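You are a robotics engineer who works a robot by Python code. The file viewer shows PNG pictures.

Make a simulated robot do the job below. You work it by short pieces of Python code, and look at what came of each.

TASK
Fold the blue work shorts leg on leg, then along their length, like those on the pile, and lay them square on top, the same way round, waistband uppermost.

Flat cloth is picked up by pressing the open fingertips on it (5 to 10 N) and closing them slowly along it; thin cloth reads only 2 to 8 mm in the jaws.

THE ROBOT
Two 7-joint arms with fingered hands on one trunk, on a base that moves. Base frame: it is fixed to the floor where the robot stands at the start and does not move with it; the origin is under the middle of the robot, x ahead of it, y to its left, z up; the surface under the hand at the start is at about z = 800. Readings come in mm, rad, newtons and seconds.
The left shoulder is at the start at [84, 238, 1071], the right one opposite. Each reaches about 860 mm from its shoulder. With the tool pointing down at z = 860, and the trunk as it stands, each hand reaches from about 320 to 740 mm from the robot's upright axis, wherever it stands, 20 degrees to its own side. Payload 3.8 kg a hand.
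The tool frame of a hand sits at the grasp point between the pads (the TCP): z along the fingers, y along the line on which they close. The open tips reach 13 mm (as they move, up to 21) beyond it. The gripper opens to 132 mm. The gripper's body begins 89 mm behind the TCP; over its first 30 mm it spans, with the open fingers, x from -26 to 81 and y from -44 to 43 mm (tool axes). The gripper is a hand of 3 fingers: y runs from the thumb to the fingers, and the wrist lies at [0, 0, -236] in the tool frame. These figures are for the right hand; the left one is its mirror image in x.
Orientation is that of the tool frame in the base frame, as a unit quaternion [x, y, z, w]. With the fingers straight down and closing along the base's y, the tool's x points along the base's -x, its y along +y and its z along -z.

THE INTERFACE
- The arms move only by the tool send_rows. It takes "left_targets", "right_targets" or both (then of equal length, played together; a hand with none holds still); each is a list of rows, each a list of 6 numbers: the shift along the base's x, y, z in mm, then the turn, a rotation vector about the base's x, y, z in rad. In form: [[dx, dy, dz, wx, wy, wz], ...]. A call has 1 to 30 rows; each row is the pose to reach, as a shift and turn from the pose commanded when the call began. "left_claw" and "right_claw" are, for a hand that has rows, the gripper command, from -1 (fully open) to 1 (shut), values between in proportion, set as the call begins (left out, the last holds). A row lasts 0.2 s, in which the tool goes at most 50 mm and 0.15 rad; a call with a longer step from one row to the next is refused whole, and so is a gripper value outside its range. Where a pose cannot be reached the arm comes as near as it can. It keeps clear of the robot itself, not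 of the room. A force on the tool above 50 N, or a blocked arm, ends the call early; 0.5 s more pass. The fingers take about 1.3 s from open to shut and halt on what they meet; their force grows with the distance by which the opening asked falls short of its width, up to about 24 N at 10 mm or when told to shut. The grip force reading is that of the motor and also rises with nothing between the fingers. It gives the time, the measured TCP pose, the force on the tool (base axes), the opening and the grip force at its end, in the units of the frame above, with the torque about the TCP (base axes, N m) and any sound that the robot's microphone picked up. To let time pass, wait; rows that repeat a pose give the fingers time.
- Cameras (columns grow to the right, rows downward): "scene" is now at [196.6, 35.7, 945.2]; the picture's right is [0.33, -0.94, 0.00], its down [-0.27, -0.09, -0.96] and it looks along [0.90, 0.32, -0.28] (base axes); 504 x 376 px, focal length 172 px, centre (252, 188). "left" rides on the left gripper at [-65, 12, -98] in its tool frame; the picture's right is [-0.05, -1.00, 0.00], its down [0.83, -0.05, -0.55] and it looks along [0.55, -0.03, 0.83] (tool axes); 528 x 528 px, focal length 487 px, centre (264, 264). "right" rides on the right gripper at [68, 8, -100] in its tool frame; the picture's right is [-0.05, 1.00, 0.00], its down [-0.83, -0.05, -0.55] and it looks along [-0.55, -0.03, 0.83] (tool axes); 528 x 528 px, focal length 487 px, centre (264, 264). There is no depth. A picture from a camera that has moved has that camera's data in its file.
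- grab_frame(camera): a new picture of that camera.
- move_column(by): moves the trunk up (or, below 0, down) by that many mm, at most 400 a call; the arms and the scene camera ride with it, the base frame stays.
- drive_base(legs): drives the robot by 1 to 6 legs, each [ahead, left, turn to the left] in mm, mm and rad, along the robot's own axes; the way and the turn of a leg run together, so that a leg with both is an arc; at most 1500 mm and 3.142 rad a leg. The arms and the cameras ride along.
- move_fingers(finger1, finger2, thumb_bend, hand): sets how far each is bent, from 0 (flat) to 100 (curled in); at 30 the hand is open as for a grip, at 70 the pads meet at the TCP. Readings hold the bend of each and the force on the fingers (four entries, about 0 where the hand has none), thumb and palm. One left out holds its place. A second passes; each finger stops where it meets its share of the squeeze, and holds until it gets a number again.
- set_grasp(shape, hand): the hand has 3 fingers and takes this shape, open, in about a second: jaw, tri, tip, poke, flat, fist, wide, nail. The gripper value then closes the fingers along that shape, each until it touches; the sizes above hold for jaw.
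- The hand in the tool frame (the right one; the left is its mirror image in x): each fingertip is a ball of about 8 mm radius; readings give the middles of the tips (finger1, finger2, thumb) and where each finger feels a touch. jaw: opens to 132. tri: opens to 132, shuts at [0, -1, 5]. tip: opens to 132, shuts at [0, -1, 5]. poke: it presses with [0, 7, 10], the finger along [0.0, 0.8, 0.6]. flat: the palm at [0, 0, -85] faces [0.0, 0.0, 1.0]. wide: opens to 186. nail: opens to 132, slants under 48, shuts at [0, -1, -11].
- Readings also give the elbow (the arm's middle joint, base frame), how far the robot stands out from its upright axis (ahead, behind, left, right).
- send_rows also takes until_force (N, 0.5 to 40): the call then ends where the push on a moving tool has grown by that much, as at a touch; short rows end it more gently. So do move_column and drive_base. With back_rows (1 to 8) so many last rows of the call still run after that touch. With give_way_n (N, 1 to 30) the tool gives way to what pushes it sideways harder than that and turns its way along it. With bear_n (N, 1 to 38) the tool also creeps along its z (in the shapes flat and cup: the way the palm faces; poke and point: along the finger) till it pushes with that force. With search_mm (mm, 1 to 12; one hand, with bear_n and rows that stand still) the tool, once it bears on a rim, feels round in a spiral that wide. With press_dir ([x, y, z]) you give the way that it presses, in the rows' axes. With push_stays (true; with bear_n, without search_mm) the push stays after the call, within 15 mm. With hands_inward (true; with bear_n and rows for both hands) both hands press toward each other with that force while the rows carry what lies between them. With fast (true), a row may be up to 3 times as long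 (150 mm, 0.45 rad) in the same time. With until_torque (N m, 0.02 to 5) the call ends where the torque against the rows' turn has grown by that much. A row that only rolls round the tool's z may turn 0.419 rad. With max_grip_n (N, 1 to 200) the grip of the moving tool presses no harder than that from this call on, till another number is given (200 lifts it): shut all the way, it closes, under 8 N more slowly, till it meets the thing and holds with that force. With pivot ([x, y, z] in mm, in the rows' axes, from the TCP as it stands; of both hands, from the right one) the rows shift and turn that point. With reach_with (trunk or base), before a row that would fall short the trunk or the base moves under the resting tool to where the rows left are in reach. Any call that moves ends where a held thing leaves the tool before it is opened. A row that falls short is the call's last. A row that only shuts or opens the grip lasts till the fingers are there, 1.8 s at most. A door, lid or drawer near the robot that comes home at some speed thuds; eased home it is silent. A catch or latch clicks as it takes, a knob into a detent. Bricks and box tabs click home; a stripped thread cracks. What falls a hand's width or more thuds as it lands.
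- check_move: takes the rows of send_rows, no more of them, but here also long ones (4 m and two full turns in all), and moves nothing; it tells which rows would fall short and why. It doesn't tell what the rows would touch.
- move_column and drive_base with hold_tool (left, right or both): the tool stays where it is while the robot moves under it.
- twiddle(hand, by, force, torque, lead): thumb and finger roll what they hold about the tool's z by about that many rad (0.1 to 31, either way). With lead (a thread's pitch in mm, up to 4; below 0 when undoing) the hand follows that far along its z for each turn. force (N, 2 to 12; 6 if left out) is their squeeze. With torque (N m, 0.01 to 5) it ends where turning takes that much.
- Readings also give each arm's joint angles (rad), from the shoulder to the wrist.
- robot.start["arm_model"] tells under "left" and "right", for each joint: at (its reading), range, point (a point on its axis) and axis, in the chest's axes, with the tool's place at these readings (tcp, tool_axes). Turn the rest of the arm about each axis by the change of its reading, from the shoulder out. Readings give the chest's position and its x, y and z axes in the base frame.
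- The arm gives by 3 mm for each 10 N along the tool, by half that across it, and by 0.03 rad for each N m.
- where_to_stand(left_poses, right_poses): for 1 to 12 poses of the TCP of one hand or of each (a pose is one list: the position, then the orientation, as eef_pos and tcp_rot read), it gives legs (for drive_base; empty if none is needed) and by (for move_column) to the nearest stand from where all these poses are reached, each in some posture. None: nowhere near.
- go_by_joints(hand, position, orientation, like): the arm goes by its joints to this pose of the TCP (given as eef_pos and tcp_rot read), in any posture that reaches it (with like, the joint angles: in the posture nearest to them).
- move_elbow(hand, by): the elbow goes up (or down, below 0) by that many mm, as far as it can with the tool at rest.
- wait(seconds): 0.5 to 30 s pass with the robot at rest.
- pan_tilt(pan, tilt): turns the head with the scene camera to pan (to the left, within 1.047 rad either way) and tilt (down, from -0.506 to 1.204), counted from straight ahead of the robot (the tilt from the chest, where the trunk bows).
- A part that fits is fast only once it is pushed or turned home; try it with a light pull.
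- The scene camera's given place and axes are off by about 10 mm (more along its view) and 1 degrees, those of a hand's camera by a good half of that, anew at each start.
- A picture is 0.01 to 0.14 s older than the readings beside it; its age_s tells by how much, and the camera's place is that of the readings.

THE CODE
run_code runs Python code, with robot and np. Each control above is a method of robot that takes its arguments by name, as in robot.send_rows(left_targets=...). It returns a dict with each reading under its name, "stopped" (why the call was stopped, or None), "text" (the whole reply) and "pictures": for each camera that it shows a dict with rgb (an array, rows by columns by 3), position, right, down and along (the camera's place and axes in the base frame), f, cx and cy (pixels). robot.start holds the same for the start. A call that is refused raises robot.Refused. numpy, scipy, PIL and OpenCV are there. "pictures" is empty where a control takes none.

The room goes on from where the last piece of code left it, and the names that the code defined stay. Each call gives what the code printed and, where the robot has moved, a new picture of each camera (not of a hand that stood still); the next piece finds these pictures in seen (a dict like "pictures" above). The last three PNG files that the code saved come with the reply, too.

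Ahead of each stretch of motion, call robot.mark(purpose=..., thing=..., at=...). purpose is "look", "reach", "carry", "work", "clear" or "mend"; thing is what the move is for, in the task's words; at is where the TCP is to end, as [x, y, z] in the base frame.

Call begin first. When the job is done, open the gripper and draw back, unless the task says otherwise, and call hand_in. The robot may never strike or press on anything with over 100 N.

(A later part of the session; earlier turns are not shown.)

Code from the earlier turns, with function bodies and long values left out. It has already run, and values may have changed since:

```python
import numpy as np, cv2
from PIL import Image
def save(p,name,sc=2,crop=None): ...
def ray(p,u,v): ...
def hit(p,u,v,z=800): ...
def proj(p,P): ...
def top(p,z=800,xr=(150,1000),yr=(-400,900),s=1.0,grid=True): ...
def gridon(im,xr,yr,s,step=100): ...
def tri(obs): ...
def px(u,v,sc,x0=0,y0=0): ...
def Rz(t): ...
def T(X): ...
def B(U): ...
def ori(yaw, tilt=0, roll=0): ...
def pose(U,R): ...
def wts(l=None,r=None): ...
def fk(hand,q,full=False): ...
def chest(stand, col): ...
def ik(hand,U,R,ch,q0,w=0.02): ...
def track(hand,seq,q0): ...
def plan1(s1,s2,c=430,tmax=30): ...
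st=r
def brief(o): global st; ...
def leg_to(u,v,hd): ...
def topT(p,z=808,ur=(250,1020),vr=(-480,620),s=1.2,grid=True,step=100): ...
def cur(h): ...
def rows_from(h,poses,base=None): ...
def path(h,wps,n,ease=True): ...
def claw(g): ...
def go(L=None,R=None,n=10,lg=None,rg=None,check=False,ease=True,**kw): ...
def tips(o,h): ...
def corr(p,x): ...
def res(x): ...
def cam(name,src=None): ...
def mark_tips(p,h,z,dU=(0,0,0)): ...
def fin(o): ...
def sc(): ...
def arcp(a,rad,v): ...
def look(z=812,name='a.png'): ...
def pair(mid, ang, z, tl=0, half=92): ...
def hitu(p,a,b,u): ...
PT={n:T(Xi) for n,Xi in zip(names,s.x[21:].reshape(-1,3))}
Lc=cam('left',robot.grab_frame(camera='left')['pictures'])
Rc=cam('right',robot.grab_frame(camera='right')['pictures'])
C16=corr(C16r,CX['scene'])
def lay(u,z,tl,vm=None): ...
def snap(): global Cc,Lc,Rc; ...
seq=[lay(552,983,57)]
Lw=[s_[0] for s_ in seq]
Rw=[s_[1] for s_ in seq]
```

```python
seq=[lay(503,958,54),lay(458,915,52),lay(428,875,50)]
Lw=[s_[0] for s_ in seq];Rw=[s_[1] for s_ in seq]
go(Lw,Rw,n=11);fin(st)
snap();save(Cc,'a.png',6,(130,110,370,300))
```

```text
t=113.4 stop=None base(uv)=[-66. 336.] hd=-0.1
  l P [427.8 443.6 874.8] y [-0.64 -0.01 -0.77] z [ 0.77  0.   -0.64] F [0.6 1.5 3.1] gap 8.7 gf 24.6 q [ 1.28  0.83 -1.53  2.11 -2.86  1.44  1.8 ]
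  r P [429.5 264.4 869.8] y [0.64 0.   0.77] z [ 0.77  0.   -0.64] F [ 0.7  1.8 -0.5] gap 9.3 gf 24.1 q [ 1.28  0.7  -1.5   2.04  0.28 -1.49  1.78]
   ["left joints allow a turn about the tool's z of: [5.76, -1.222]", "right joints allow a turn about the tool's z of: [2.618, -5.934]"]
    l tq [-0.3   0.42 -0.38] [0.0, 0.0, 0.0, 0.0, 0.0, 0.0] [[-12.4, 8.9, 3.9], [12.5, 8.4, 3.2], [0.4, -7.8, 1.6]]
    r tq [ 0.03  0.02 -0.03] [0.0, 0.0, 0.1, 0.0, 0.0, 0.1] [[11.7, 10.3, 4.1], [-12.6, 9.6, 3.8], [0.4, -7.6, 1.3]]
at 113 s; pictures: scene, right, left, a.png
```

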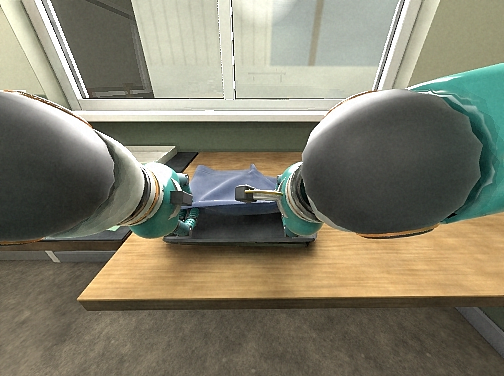

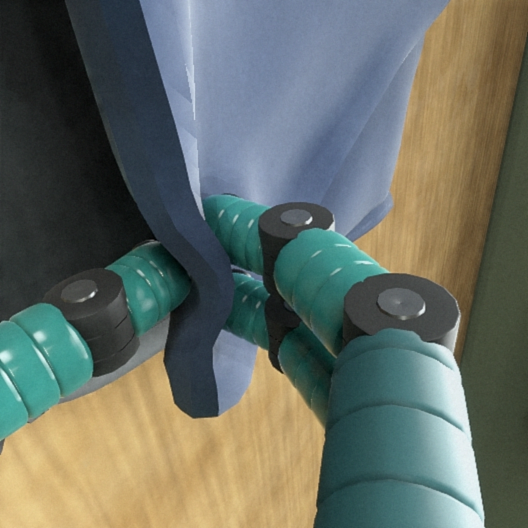

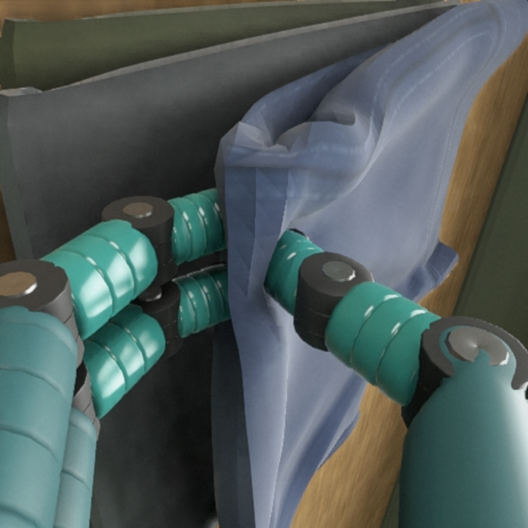

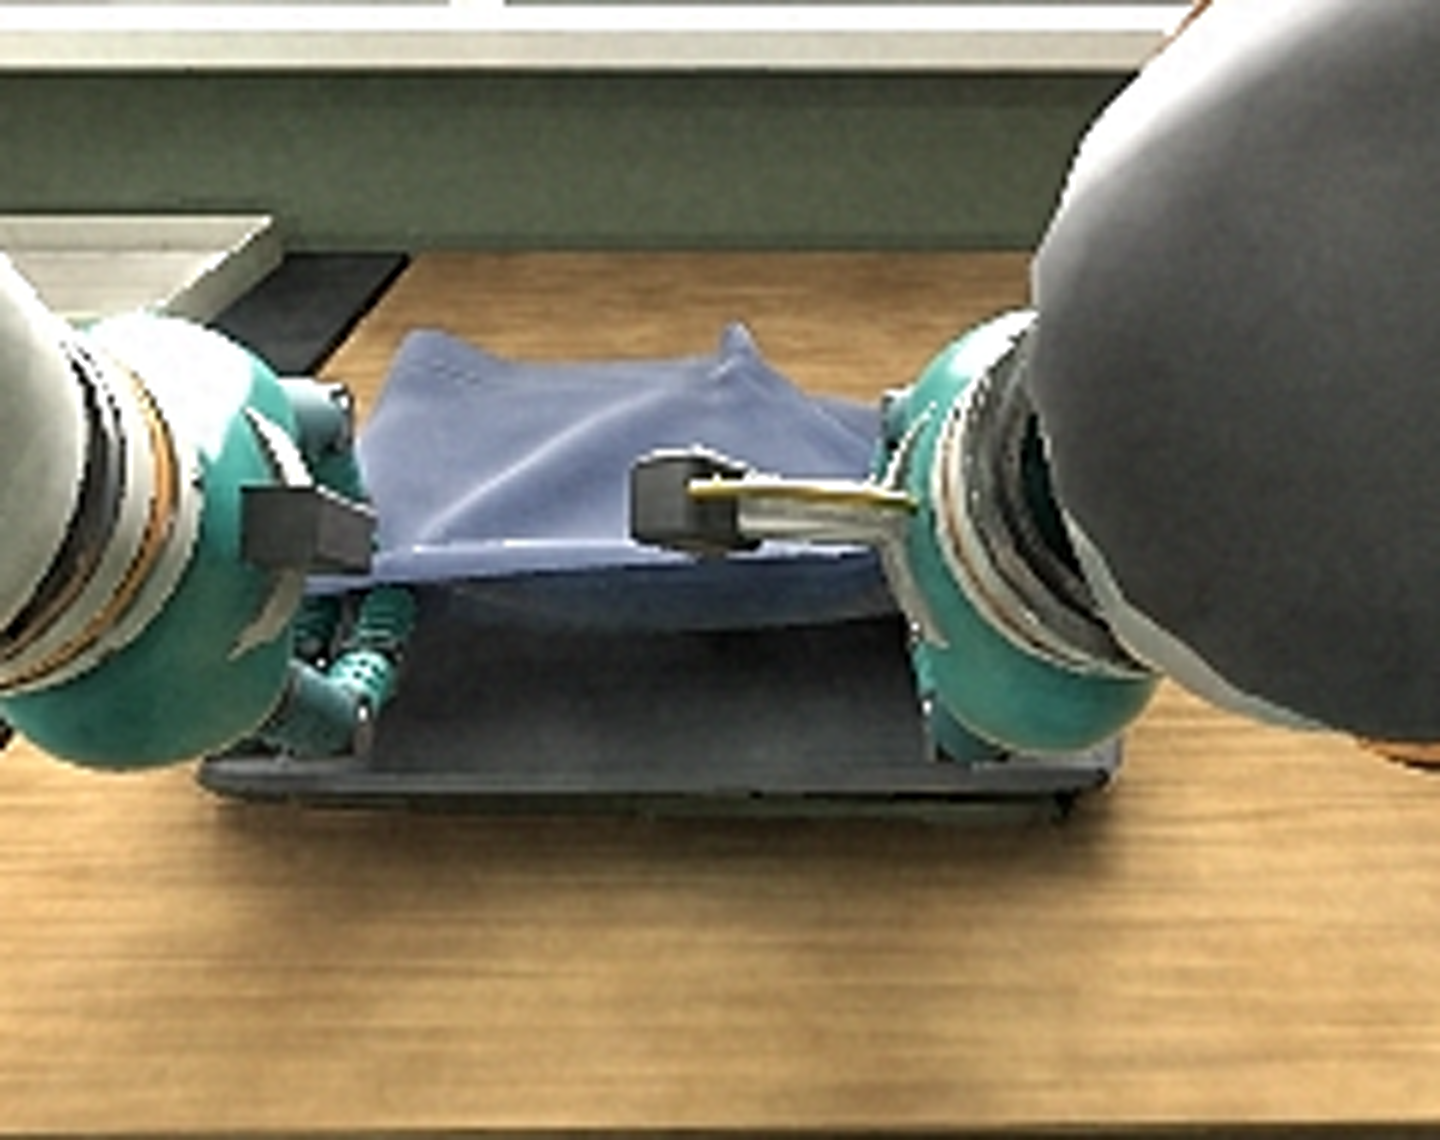

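```python
X,rs=tri([(Lc,458,250),(Cc,*px(738,323,6,130,110))]);print('waist R tip',T(X).round(),rs)
X,rs=tri([(Lc,520,5),(Cc,*px(425,331,6,130,110))]);print('waist L',T(X).round(),rs)
X,rs=tri([(Lc,462,4),(C16,*px(588,539,3))]);print('pile far L',T(X).round(),rs)
X,rs=tri([(Lc,0,97),(C16,*px(486,716,3))]);print('pile near L',T(X).round(),rs)
X,rs=tri([(Lc,232,135),(Cc,*px(225,590,6,130,110))]);print('fold L?',T(X).round(),rs)
def hitv(p,a,b,v):
    d=T(ray(p,a,b));o=T(p['position']);return o+d*(v-o[1])/d[1]
print('ridge L',hitv(Lc,250,200,455).round(),hitv(Lc,255,400,400).round(),'ridge R',hitv(Rc,195,290,264).round(),hitv(Rc,120,60,310).round(),hitv(Rc,198,415,218).round())
im=Lc['rgb'].copy()
for n in ('pileNL','pileWL','pileWR','pileNR'):
    uv=proj(Lc,B(PT[n]))[0];print(n,uv.round())
save(Lc,'a.png',2.5);save(Rc,'b.png',2.5)
```

```text
waist R tip [703. 321. 856.] [array([-1.6, -0. ]), array([-0.1, -0.4])]
waist L [701. 494. 850.] [array([ 2.4, -0.5]), array([0.1, 0.4])]
pile far L [635. 494. 834.] [array([-7.6,  1.3]), array([-0.4, -1.2])]
pile near L [390. 485. 832.] [array([-3.8, -1.5]), array([ 0.3, -0.4])]
fold L? [421. 480. 874.] [array([4. , 0.9]), array([-0.1,  0.5])]
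ridge L [439. 455. 864.] [423. 400. 883.] ridge R [425. 264. 876.] [447. 310. 834.] [421. 218. 872.]
pileNL [-10.  99.]
pileWL [460. -18.]
pileWR [392. 276.]
pileNR [122. 622.]
at 113 s; pictures: a.png, b.png
```

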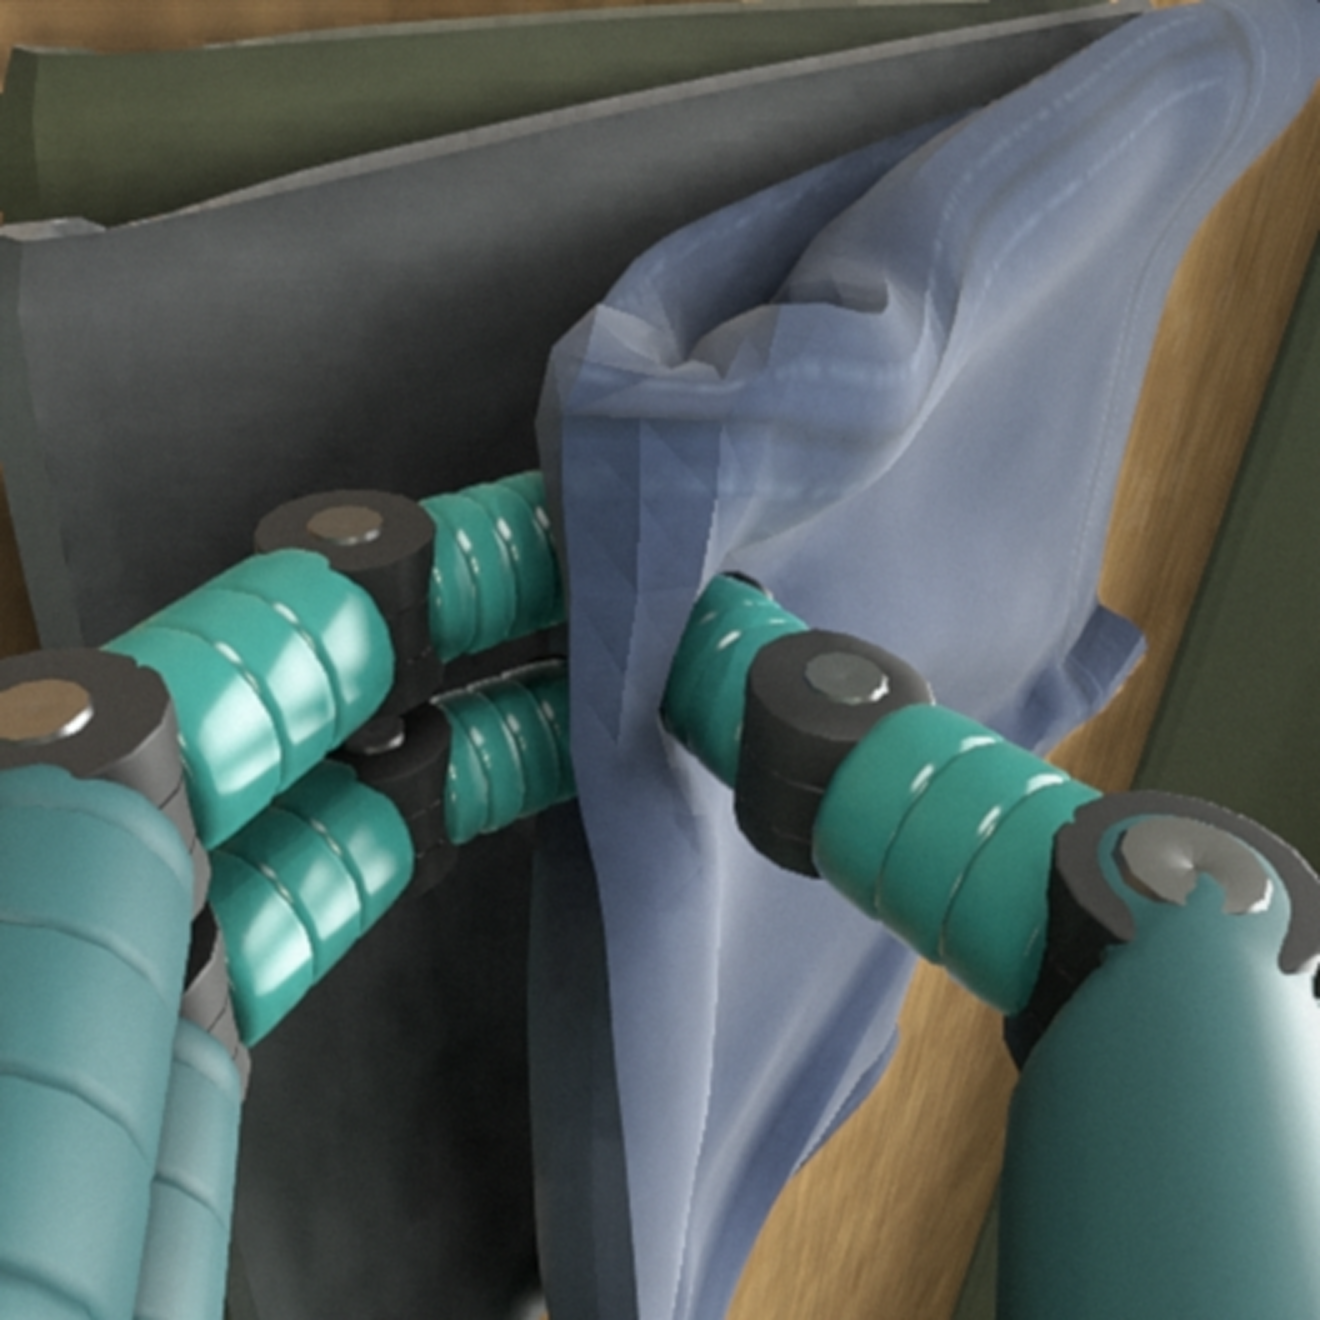

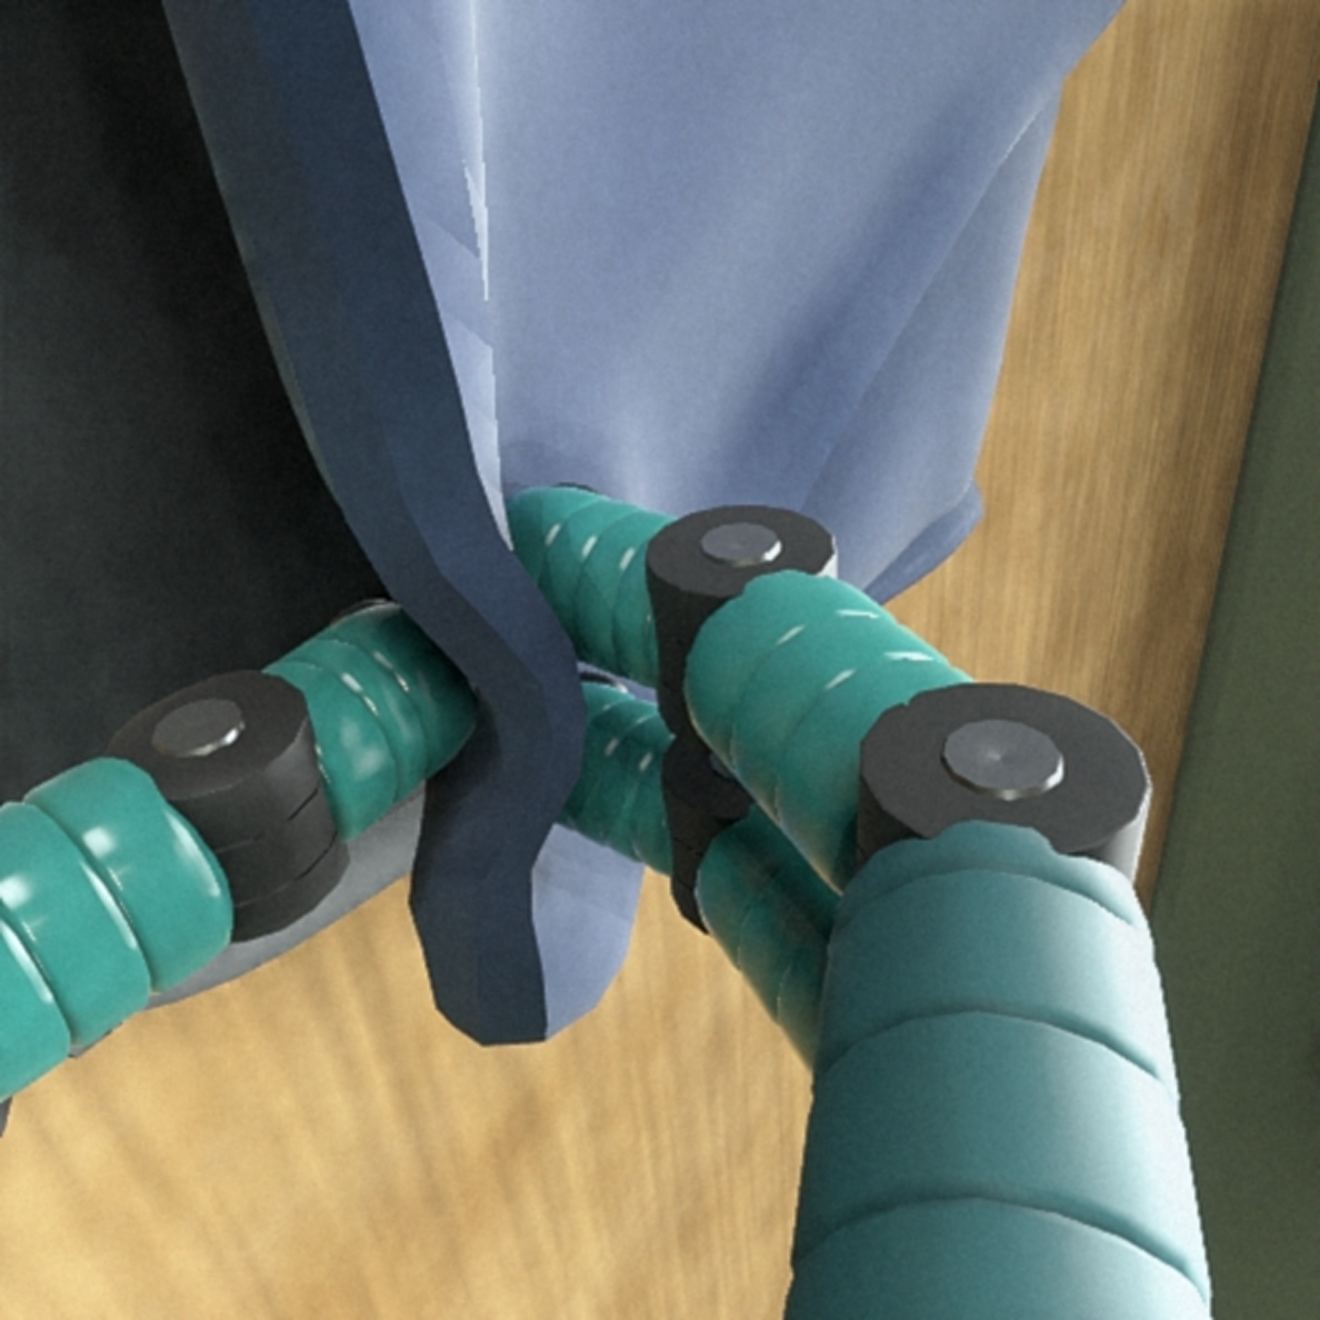

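```python
seq=[lay(410,864,48),lay(398,857,47)]
Lw=[s_[0] for s_ in seq];Rw=[s_[1] for s_ in seq]
go(Lw,Rw,n=5,check=True)
go(Lw,Rw,n=5);fin(st)
snap();save(Cc,'a.png',6,(130,110,370,300));save(Lc,'b.png',2.5)
```

```text
every row is in reach
left fingertips at the last pose, as now bent (base frame): [[167.0, 579.0, 848.0], [177.0, 557.0, 849.0], [181.0, 572.0, 862.0]]
right fingertips at the last pose, as now bent (base frame): [[255.0, 422.0, 857.0], [265.0, 400.0, 857.0], [247.0, 405.0, 846.0]]
t=114.7 stop=None base(uv)=[-66. 336.] hd=-0.1
  l P [396.9 443.1 857.1] y [-0.68 -0.01 -0.73] z [ 0.73  0.01 -0.68] F [0.7 1.9 3.9] gap 8.7 gf 24.1 q [ 1.25  0.82 -1.56  2.17 -2.86  1.48  1.84]
  r P [399.  264.4 852.1] y [0.68 0.   0.73] z [ 0.73  0.01 -0.68] F [1.3 1.4 0. ] gap 9.0 gf 24.0 q [ 1.25  0.7  -1.53  2.09  0.29 -1.52  1.81]
   ["left joints allow a turn about the tool's z of: [5.934, -1.222]", "right joints allow a turn about the tool's z of: [2.618, -5.934]"]
    l tq [-0.28  0.37 -0.35] [0.1, 0.0, 0.0, 0.0, 0.0, 0.0] [[-12.4, 8.9, 3.9], [12.5, 8.4, 3.2], [0.4, -7.8, 1.6]]
    r tq [ 0.   -0.01 -0.04] [0.0, 0.1, 0.0, 0.0, 0.0, 0.0] [[11.7, 10.3, 4.1], [-12.6, 9.6, 3.8], [0.4, -7.6, 1.3]]
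at 115 s; pictures: scene, right, left, a.png, b.png
```

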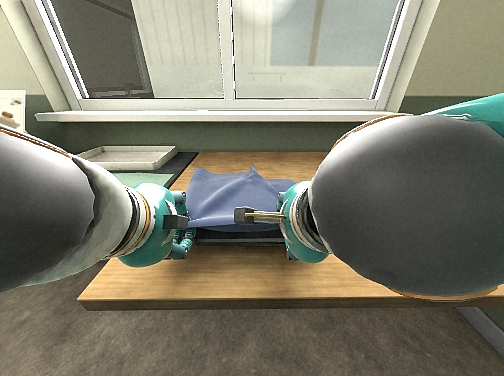

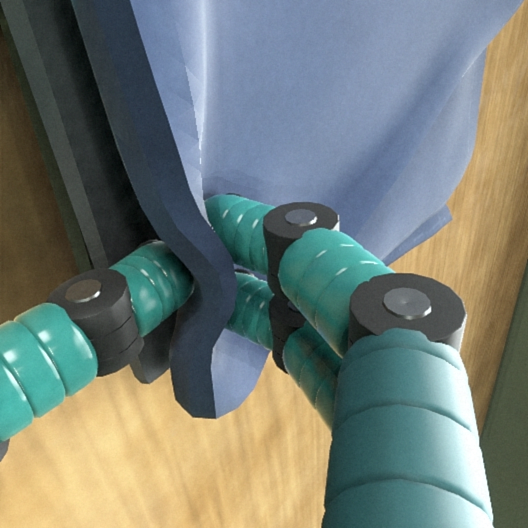

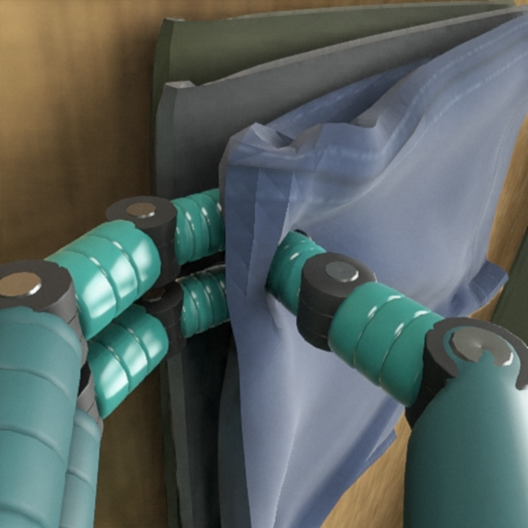

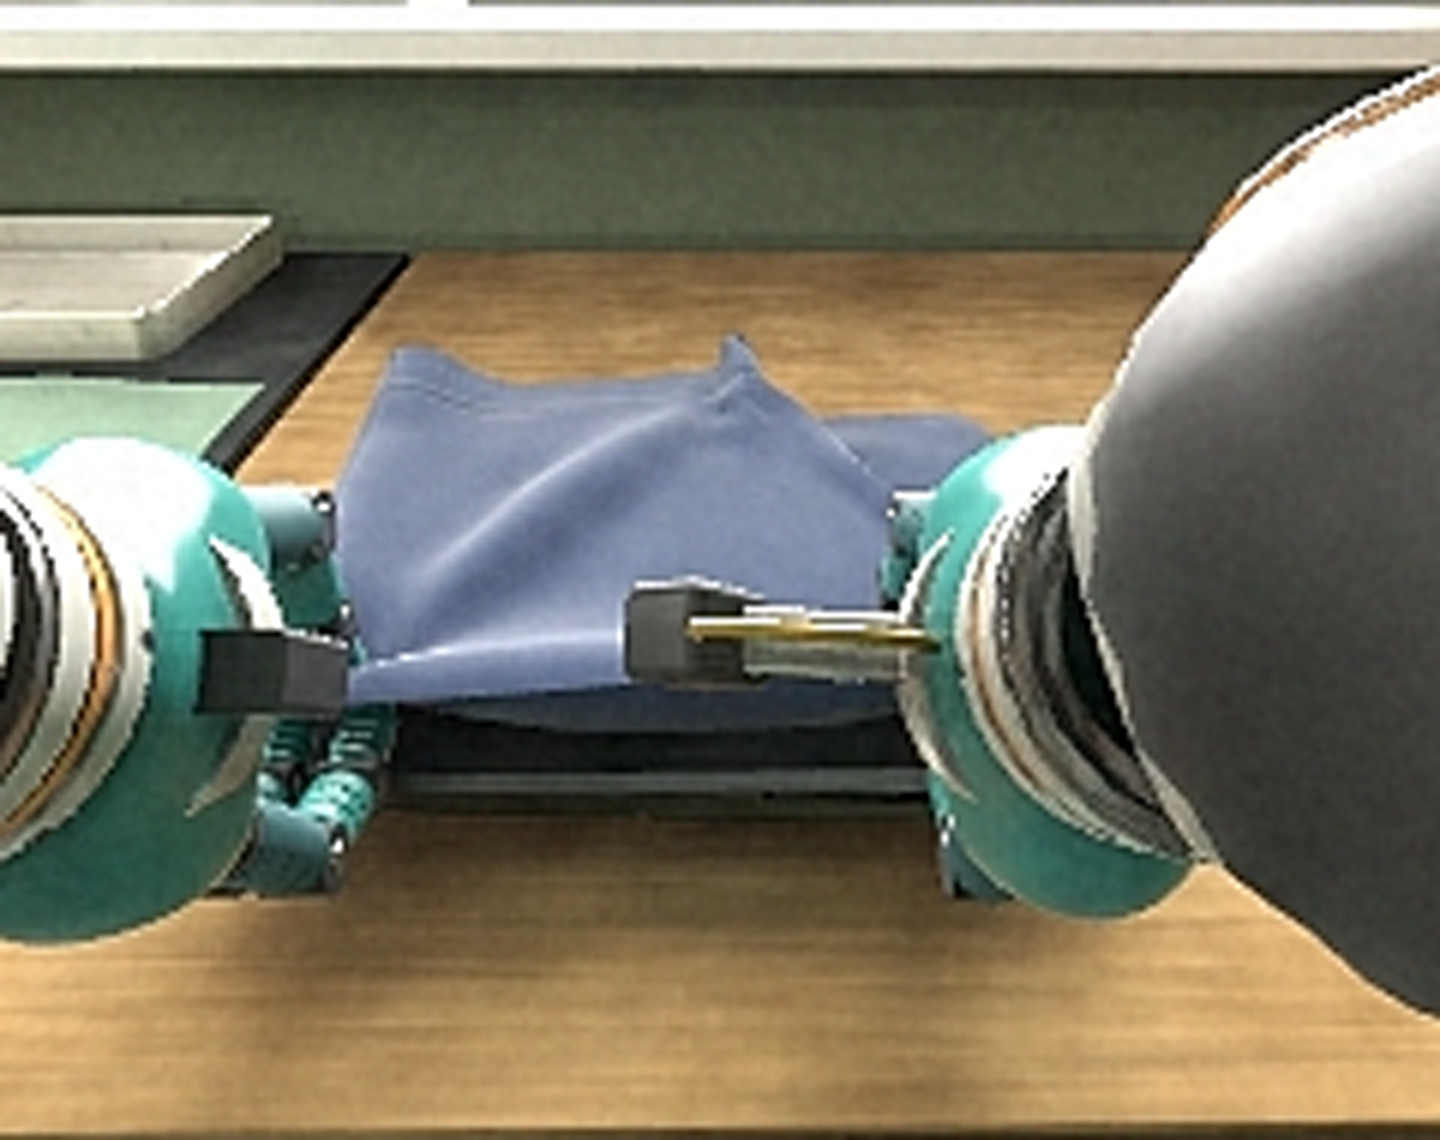

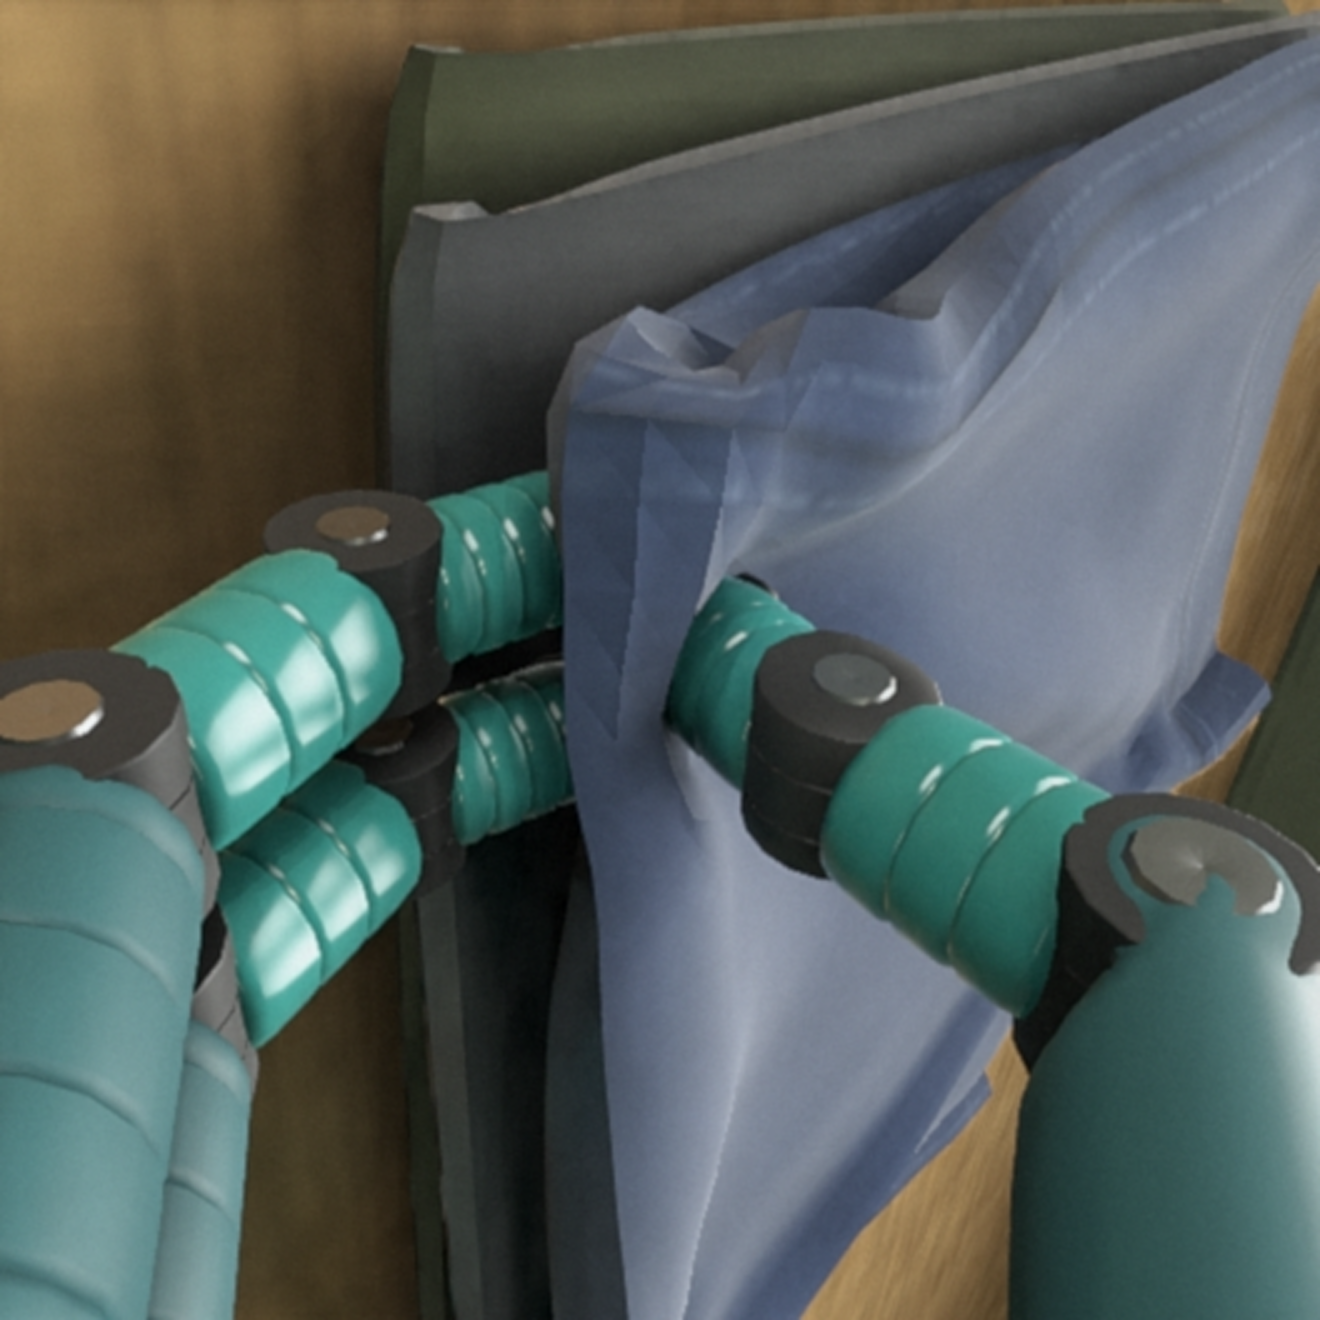

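```python
robot.mark(purpose="clear",thing="blue work shorts",at=list(map(float,B([360,264,880]))))
seq=[lay(400,862,47),lay(400,864,46),lay(380,867,43),lay(358,882,36)]
Lw=[s_[0] for s_ in seq];Rw=[s_[1] for s_ in seq]
go(Lw,Rw,n=9,check=True)
go(Lw,Rw,n=9,lg=42,rg=42);fin(st)
snap();save(Cc,'a.png',6,(130,110,370,300))
```

```text
every row is in reach
left fingertips at the last pose, as now bent (base frame): [[129.0, 562.0, 874.0], [140.0, 540.0, 875.0], [146.0, 556.0, 885.0]]
right fingertips at the last pose, as now bent (base frame): [[219.0, 405.0, 880.0], [229.0, 384.0, 880.0], [209.0, 387.0, 872.0]]
t=117.2 stop=None base(uv)=[-66. 336.] hd=-0.1
  l P [357.1 444.2 882.1] y [-0.81 -0.01 -0.58] z [ 0.58  0.   -0.81] F [-0.4  1.6  2.4] gap 41.9 gf 0.1 q [ 1.31  0.87 -1.45  2.28 -2.54  1.52  1.78]
  r P [358.  263.6 876.8] y [0.81 0.01 0.59] z [ 0.59  0.01 -0.81] F [-0.1  0.5 -0.4] gap 43.4 gf 0.1 q [ 1.31  0.74 -1.43  2.2   0.59 -1.58  1.77]
   ["left joints allow a turn about the tool's z of: [5.76, -1.745]", "right joints allow a turn about the tool's z of: [2.618, -5.934]"]
    l tq [-0.2   0.19 -0.16] [0.0, 0.0, 0.0, 0.0, 0.0, 0.0] [[-12.4, 28.7, 4.8], [12.3, 29.4, 5.2], [0.2, -29.3, 4.3]]
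    r tq [-0.01  0.   -0.03] [0.0, 0.1, 0.1, 0.1, 0.0, 0.0] [[11.8, 29.1, 3.8], [-11.7, 28.6, 4.8], [0.1, -31.2, 3.8]]
at 117 s; pictures: scene, right, left, a.png
```

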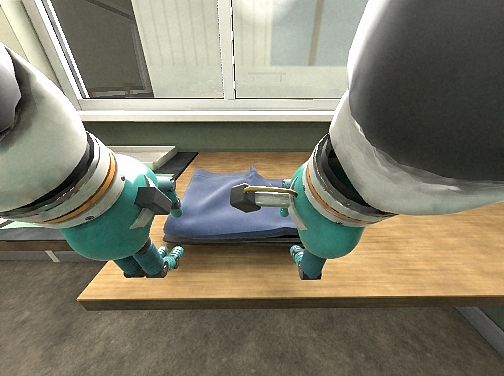

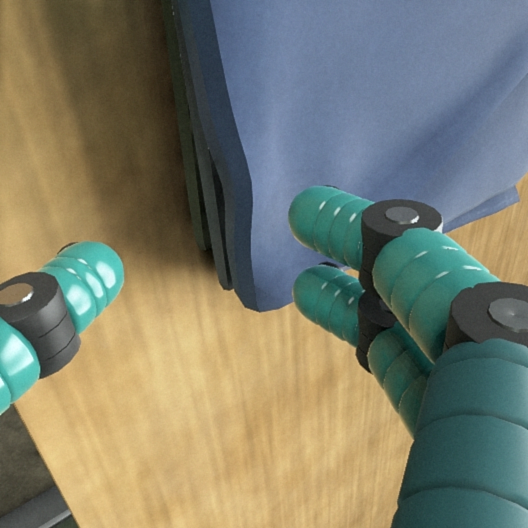

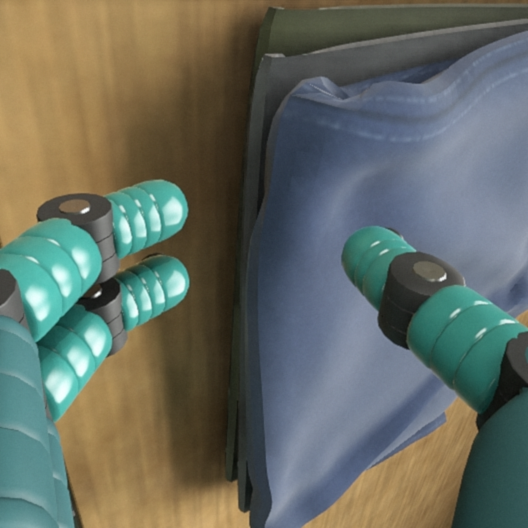

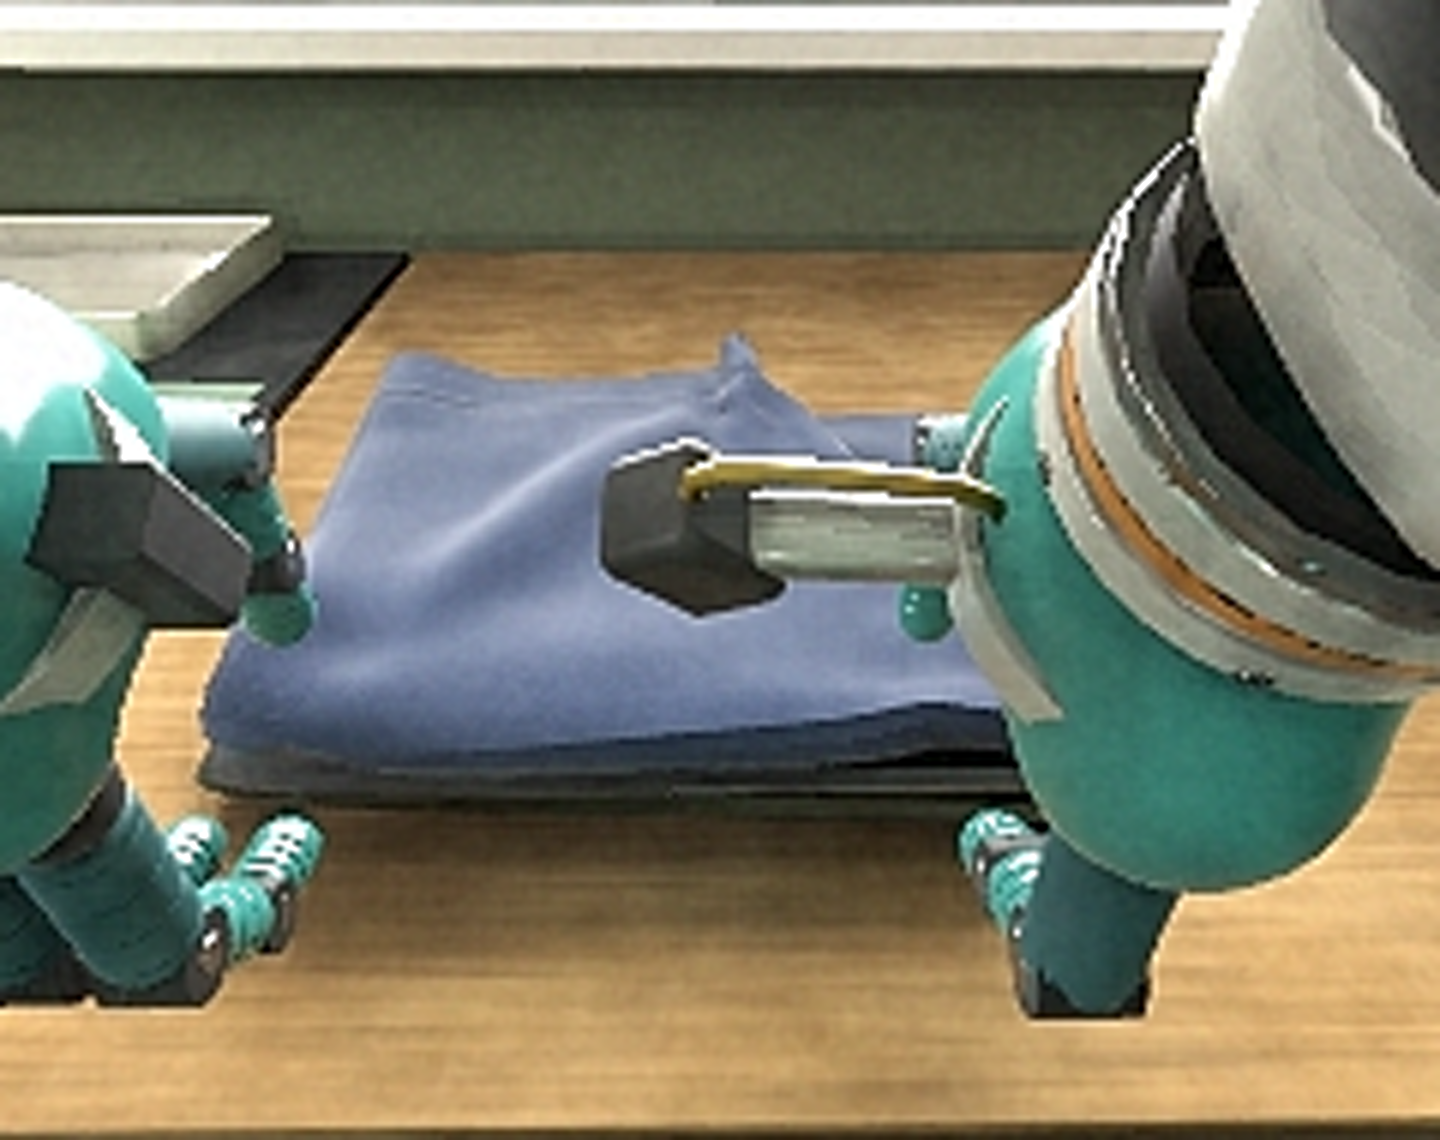

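```python
robot.mark(purpose="clear",thing="blue work shorts",at=list(map(float,B([350,235,1130]))))
Lw=[([385,475,975],ori(180,-22)),([490,550,1120],ori(180,-5))];Rw=[([352,250,975],ori(25,22)),([350,235,1130],ori(80,0))]
go(Lw,Rw,n=16,check=True)
go(Lw,Rw,n=16,lg=132,rg=132)
snap();save(Cc,'a.png',6,(130,120,370,300))
def ov(p,z):
    im=topT(p,z=z,ur=(320,740),vr=(130,560),s=2.2,step=50)
    poly=np.array([PT['pileNL'],PT['pileNR'],[430,193,0],PT['pilehem2'],[589,278,0],PT['pileWR'],[655,491,0]])
    cv2.polylines(im,[np.stack([(560-poly[:,1])*2.2,(740-poly[:,0])*2.2],1).astype(np.int32)],True,(255,60,60),1);return im
Image.fromarray(ov(Lc,842)).save('b.png');Image.fromarray(ov(Rc,842)).save('c.png')
```

```text
every row is in reach
left fingertips at the last pose, as now bent (base frame): [[184.0, 704.0, 1113.0], [194.0, 682.0, 1112.0], [243.0, 717.0, 1119.0]]
right fingertips at the last pose, as now bent (base frame): [[201.0, 386.0, 1125.0], [224.0, 392.0, 1125.0], [227.0, 331.0, 1126.0]]
Traceback (most recent call last):
  File "code62", line 5, in <module>
    go(Lw,Rw,n=16,lg=132,rg=132)
    ~~^^^^^^^^^^^^^^^^^^^^^^^^^^
  File "code13", line 25, in go
    return brief(robot.send_rows(**a,**kw))
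                 ~~~~~~~~~~~~~~~^^^^^^^^^^
Refused: row 9 steps farther than a row can; nothing moved
at 117 s; pictures: scene
```

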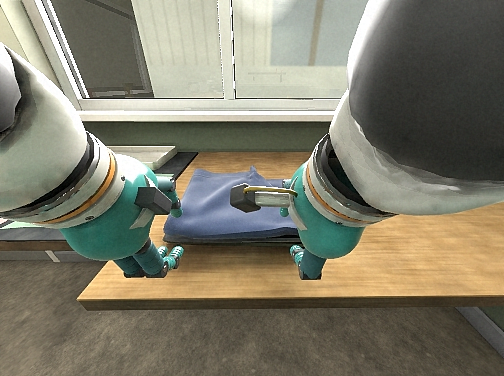

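```python
Rw=[([352,250,985],ori(36,20)),([350,235,1130],ori(80,0))]
go(Lw,Rw,n=18,lg=132,rg=132)
snap();save(Cc,'a.png',6,(130,120,370,300))
def ov(p,z):
    im=topT(p,z=z,ur=(320,740),vr=(130,560),s=2.2,step=50)
    poly=np.array([PT['pileNL'],PT['pileNR'],[430,193,0],PT['pilehem2'],[589,278,0],PT['pileWR'],[655,491,0]])
    cv2.polylines(im,[np.stack([(560-poly[:,1])*2.2,(740-poly[:,0])*2.2],1).astype(np.int32)],True,(255,60,60),1);return im
Image.fromarray(ov(Lc,842)).save('b.png');Image.fromarray(ov(Rc,842)).save('c.png')
```

```text
t=121.2 stop=None base(uv)=[-66. 336.] hd=-0.1
  l P [ 489.5  549.7 1119.5] y [-1.   -0.   -0.09] z [ 0.09  0.   -1.  ] F [-0.8 -1.   0.1] gap 131.1 gf 0.0 q [ 1.76  0.96 -1.16  1.27 -1.47  1.76  0.72]
  r P [ 349.8  235.8 1129.9] y [0.18 0.98 0.  ] z [-0.  0. -1.] F [0.3 0.1 0. ] gap 131.4 gf 0.1 q [ 1.85  0.92 -1.14  1.74  1.9  -1.77 -0.12]
   ["left joints allow a turn about the tool's z of: [3.665, -2.269]", "right joints allow a turn about the tool's z of: [3.84, -2.793]"]
at 121 s; pictures: scene, right, left, a.png, b.png, c.png
```

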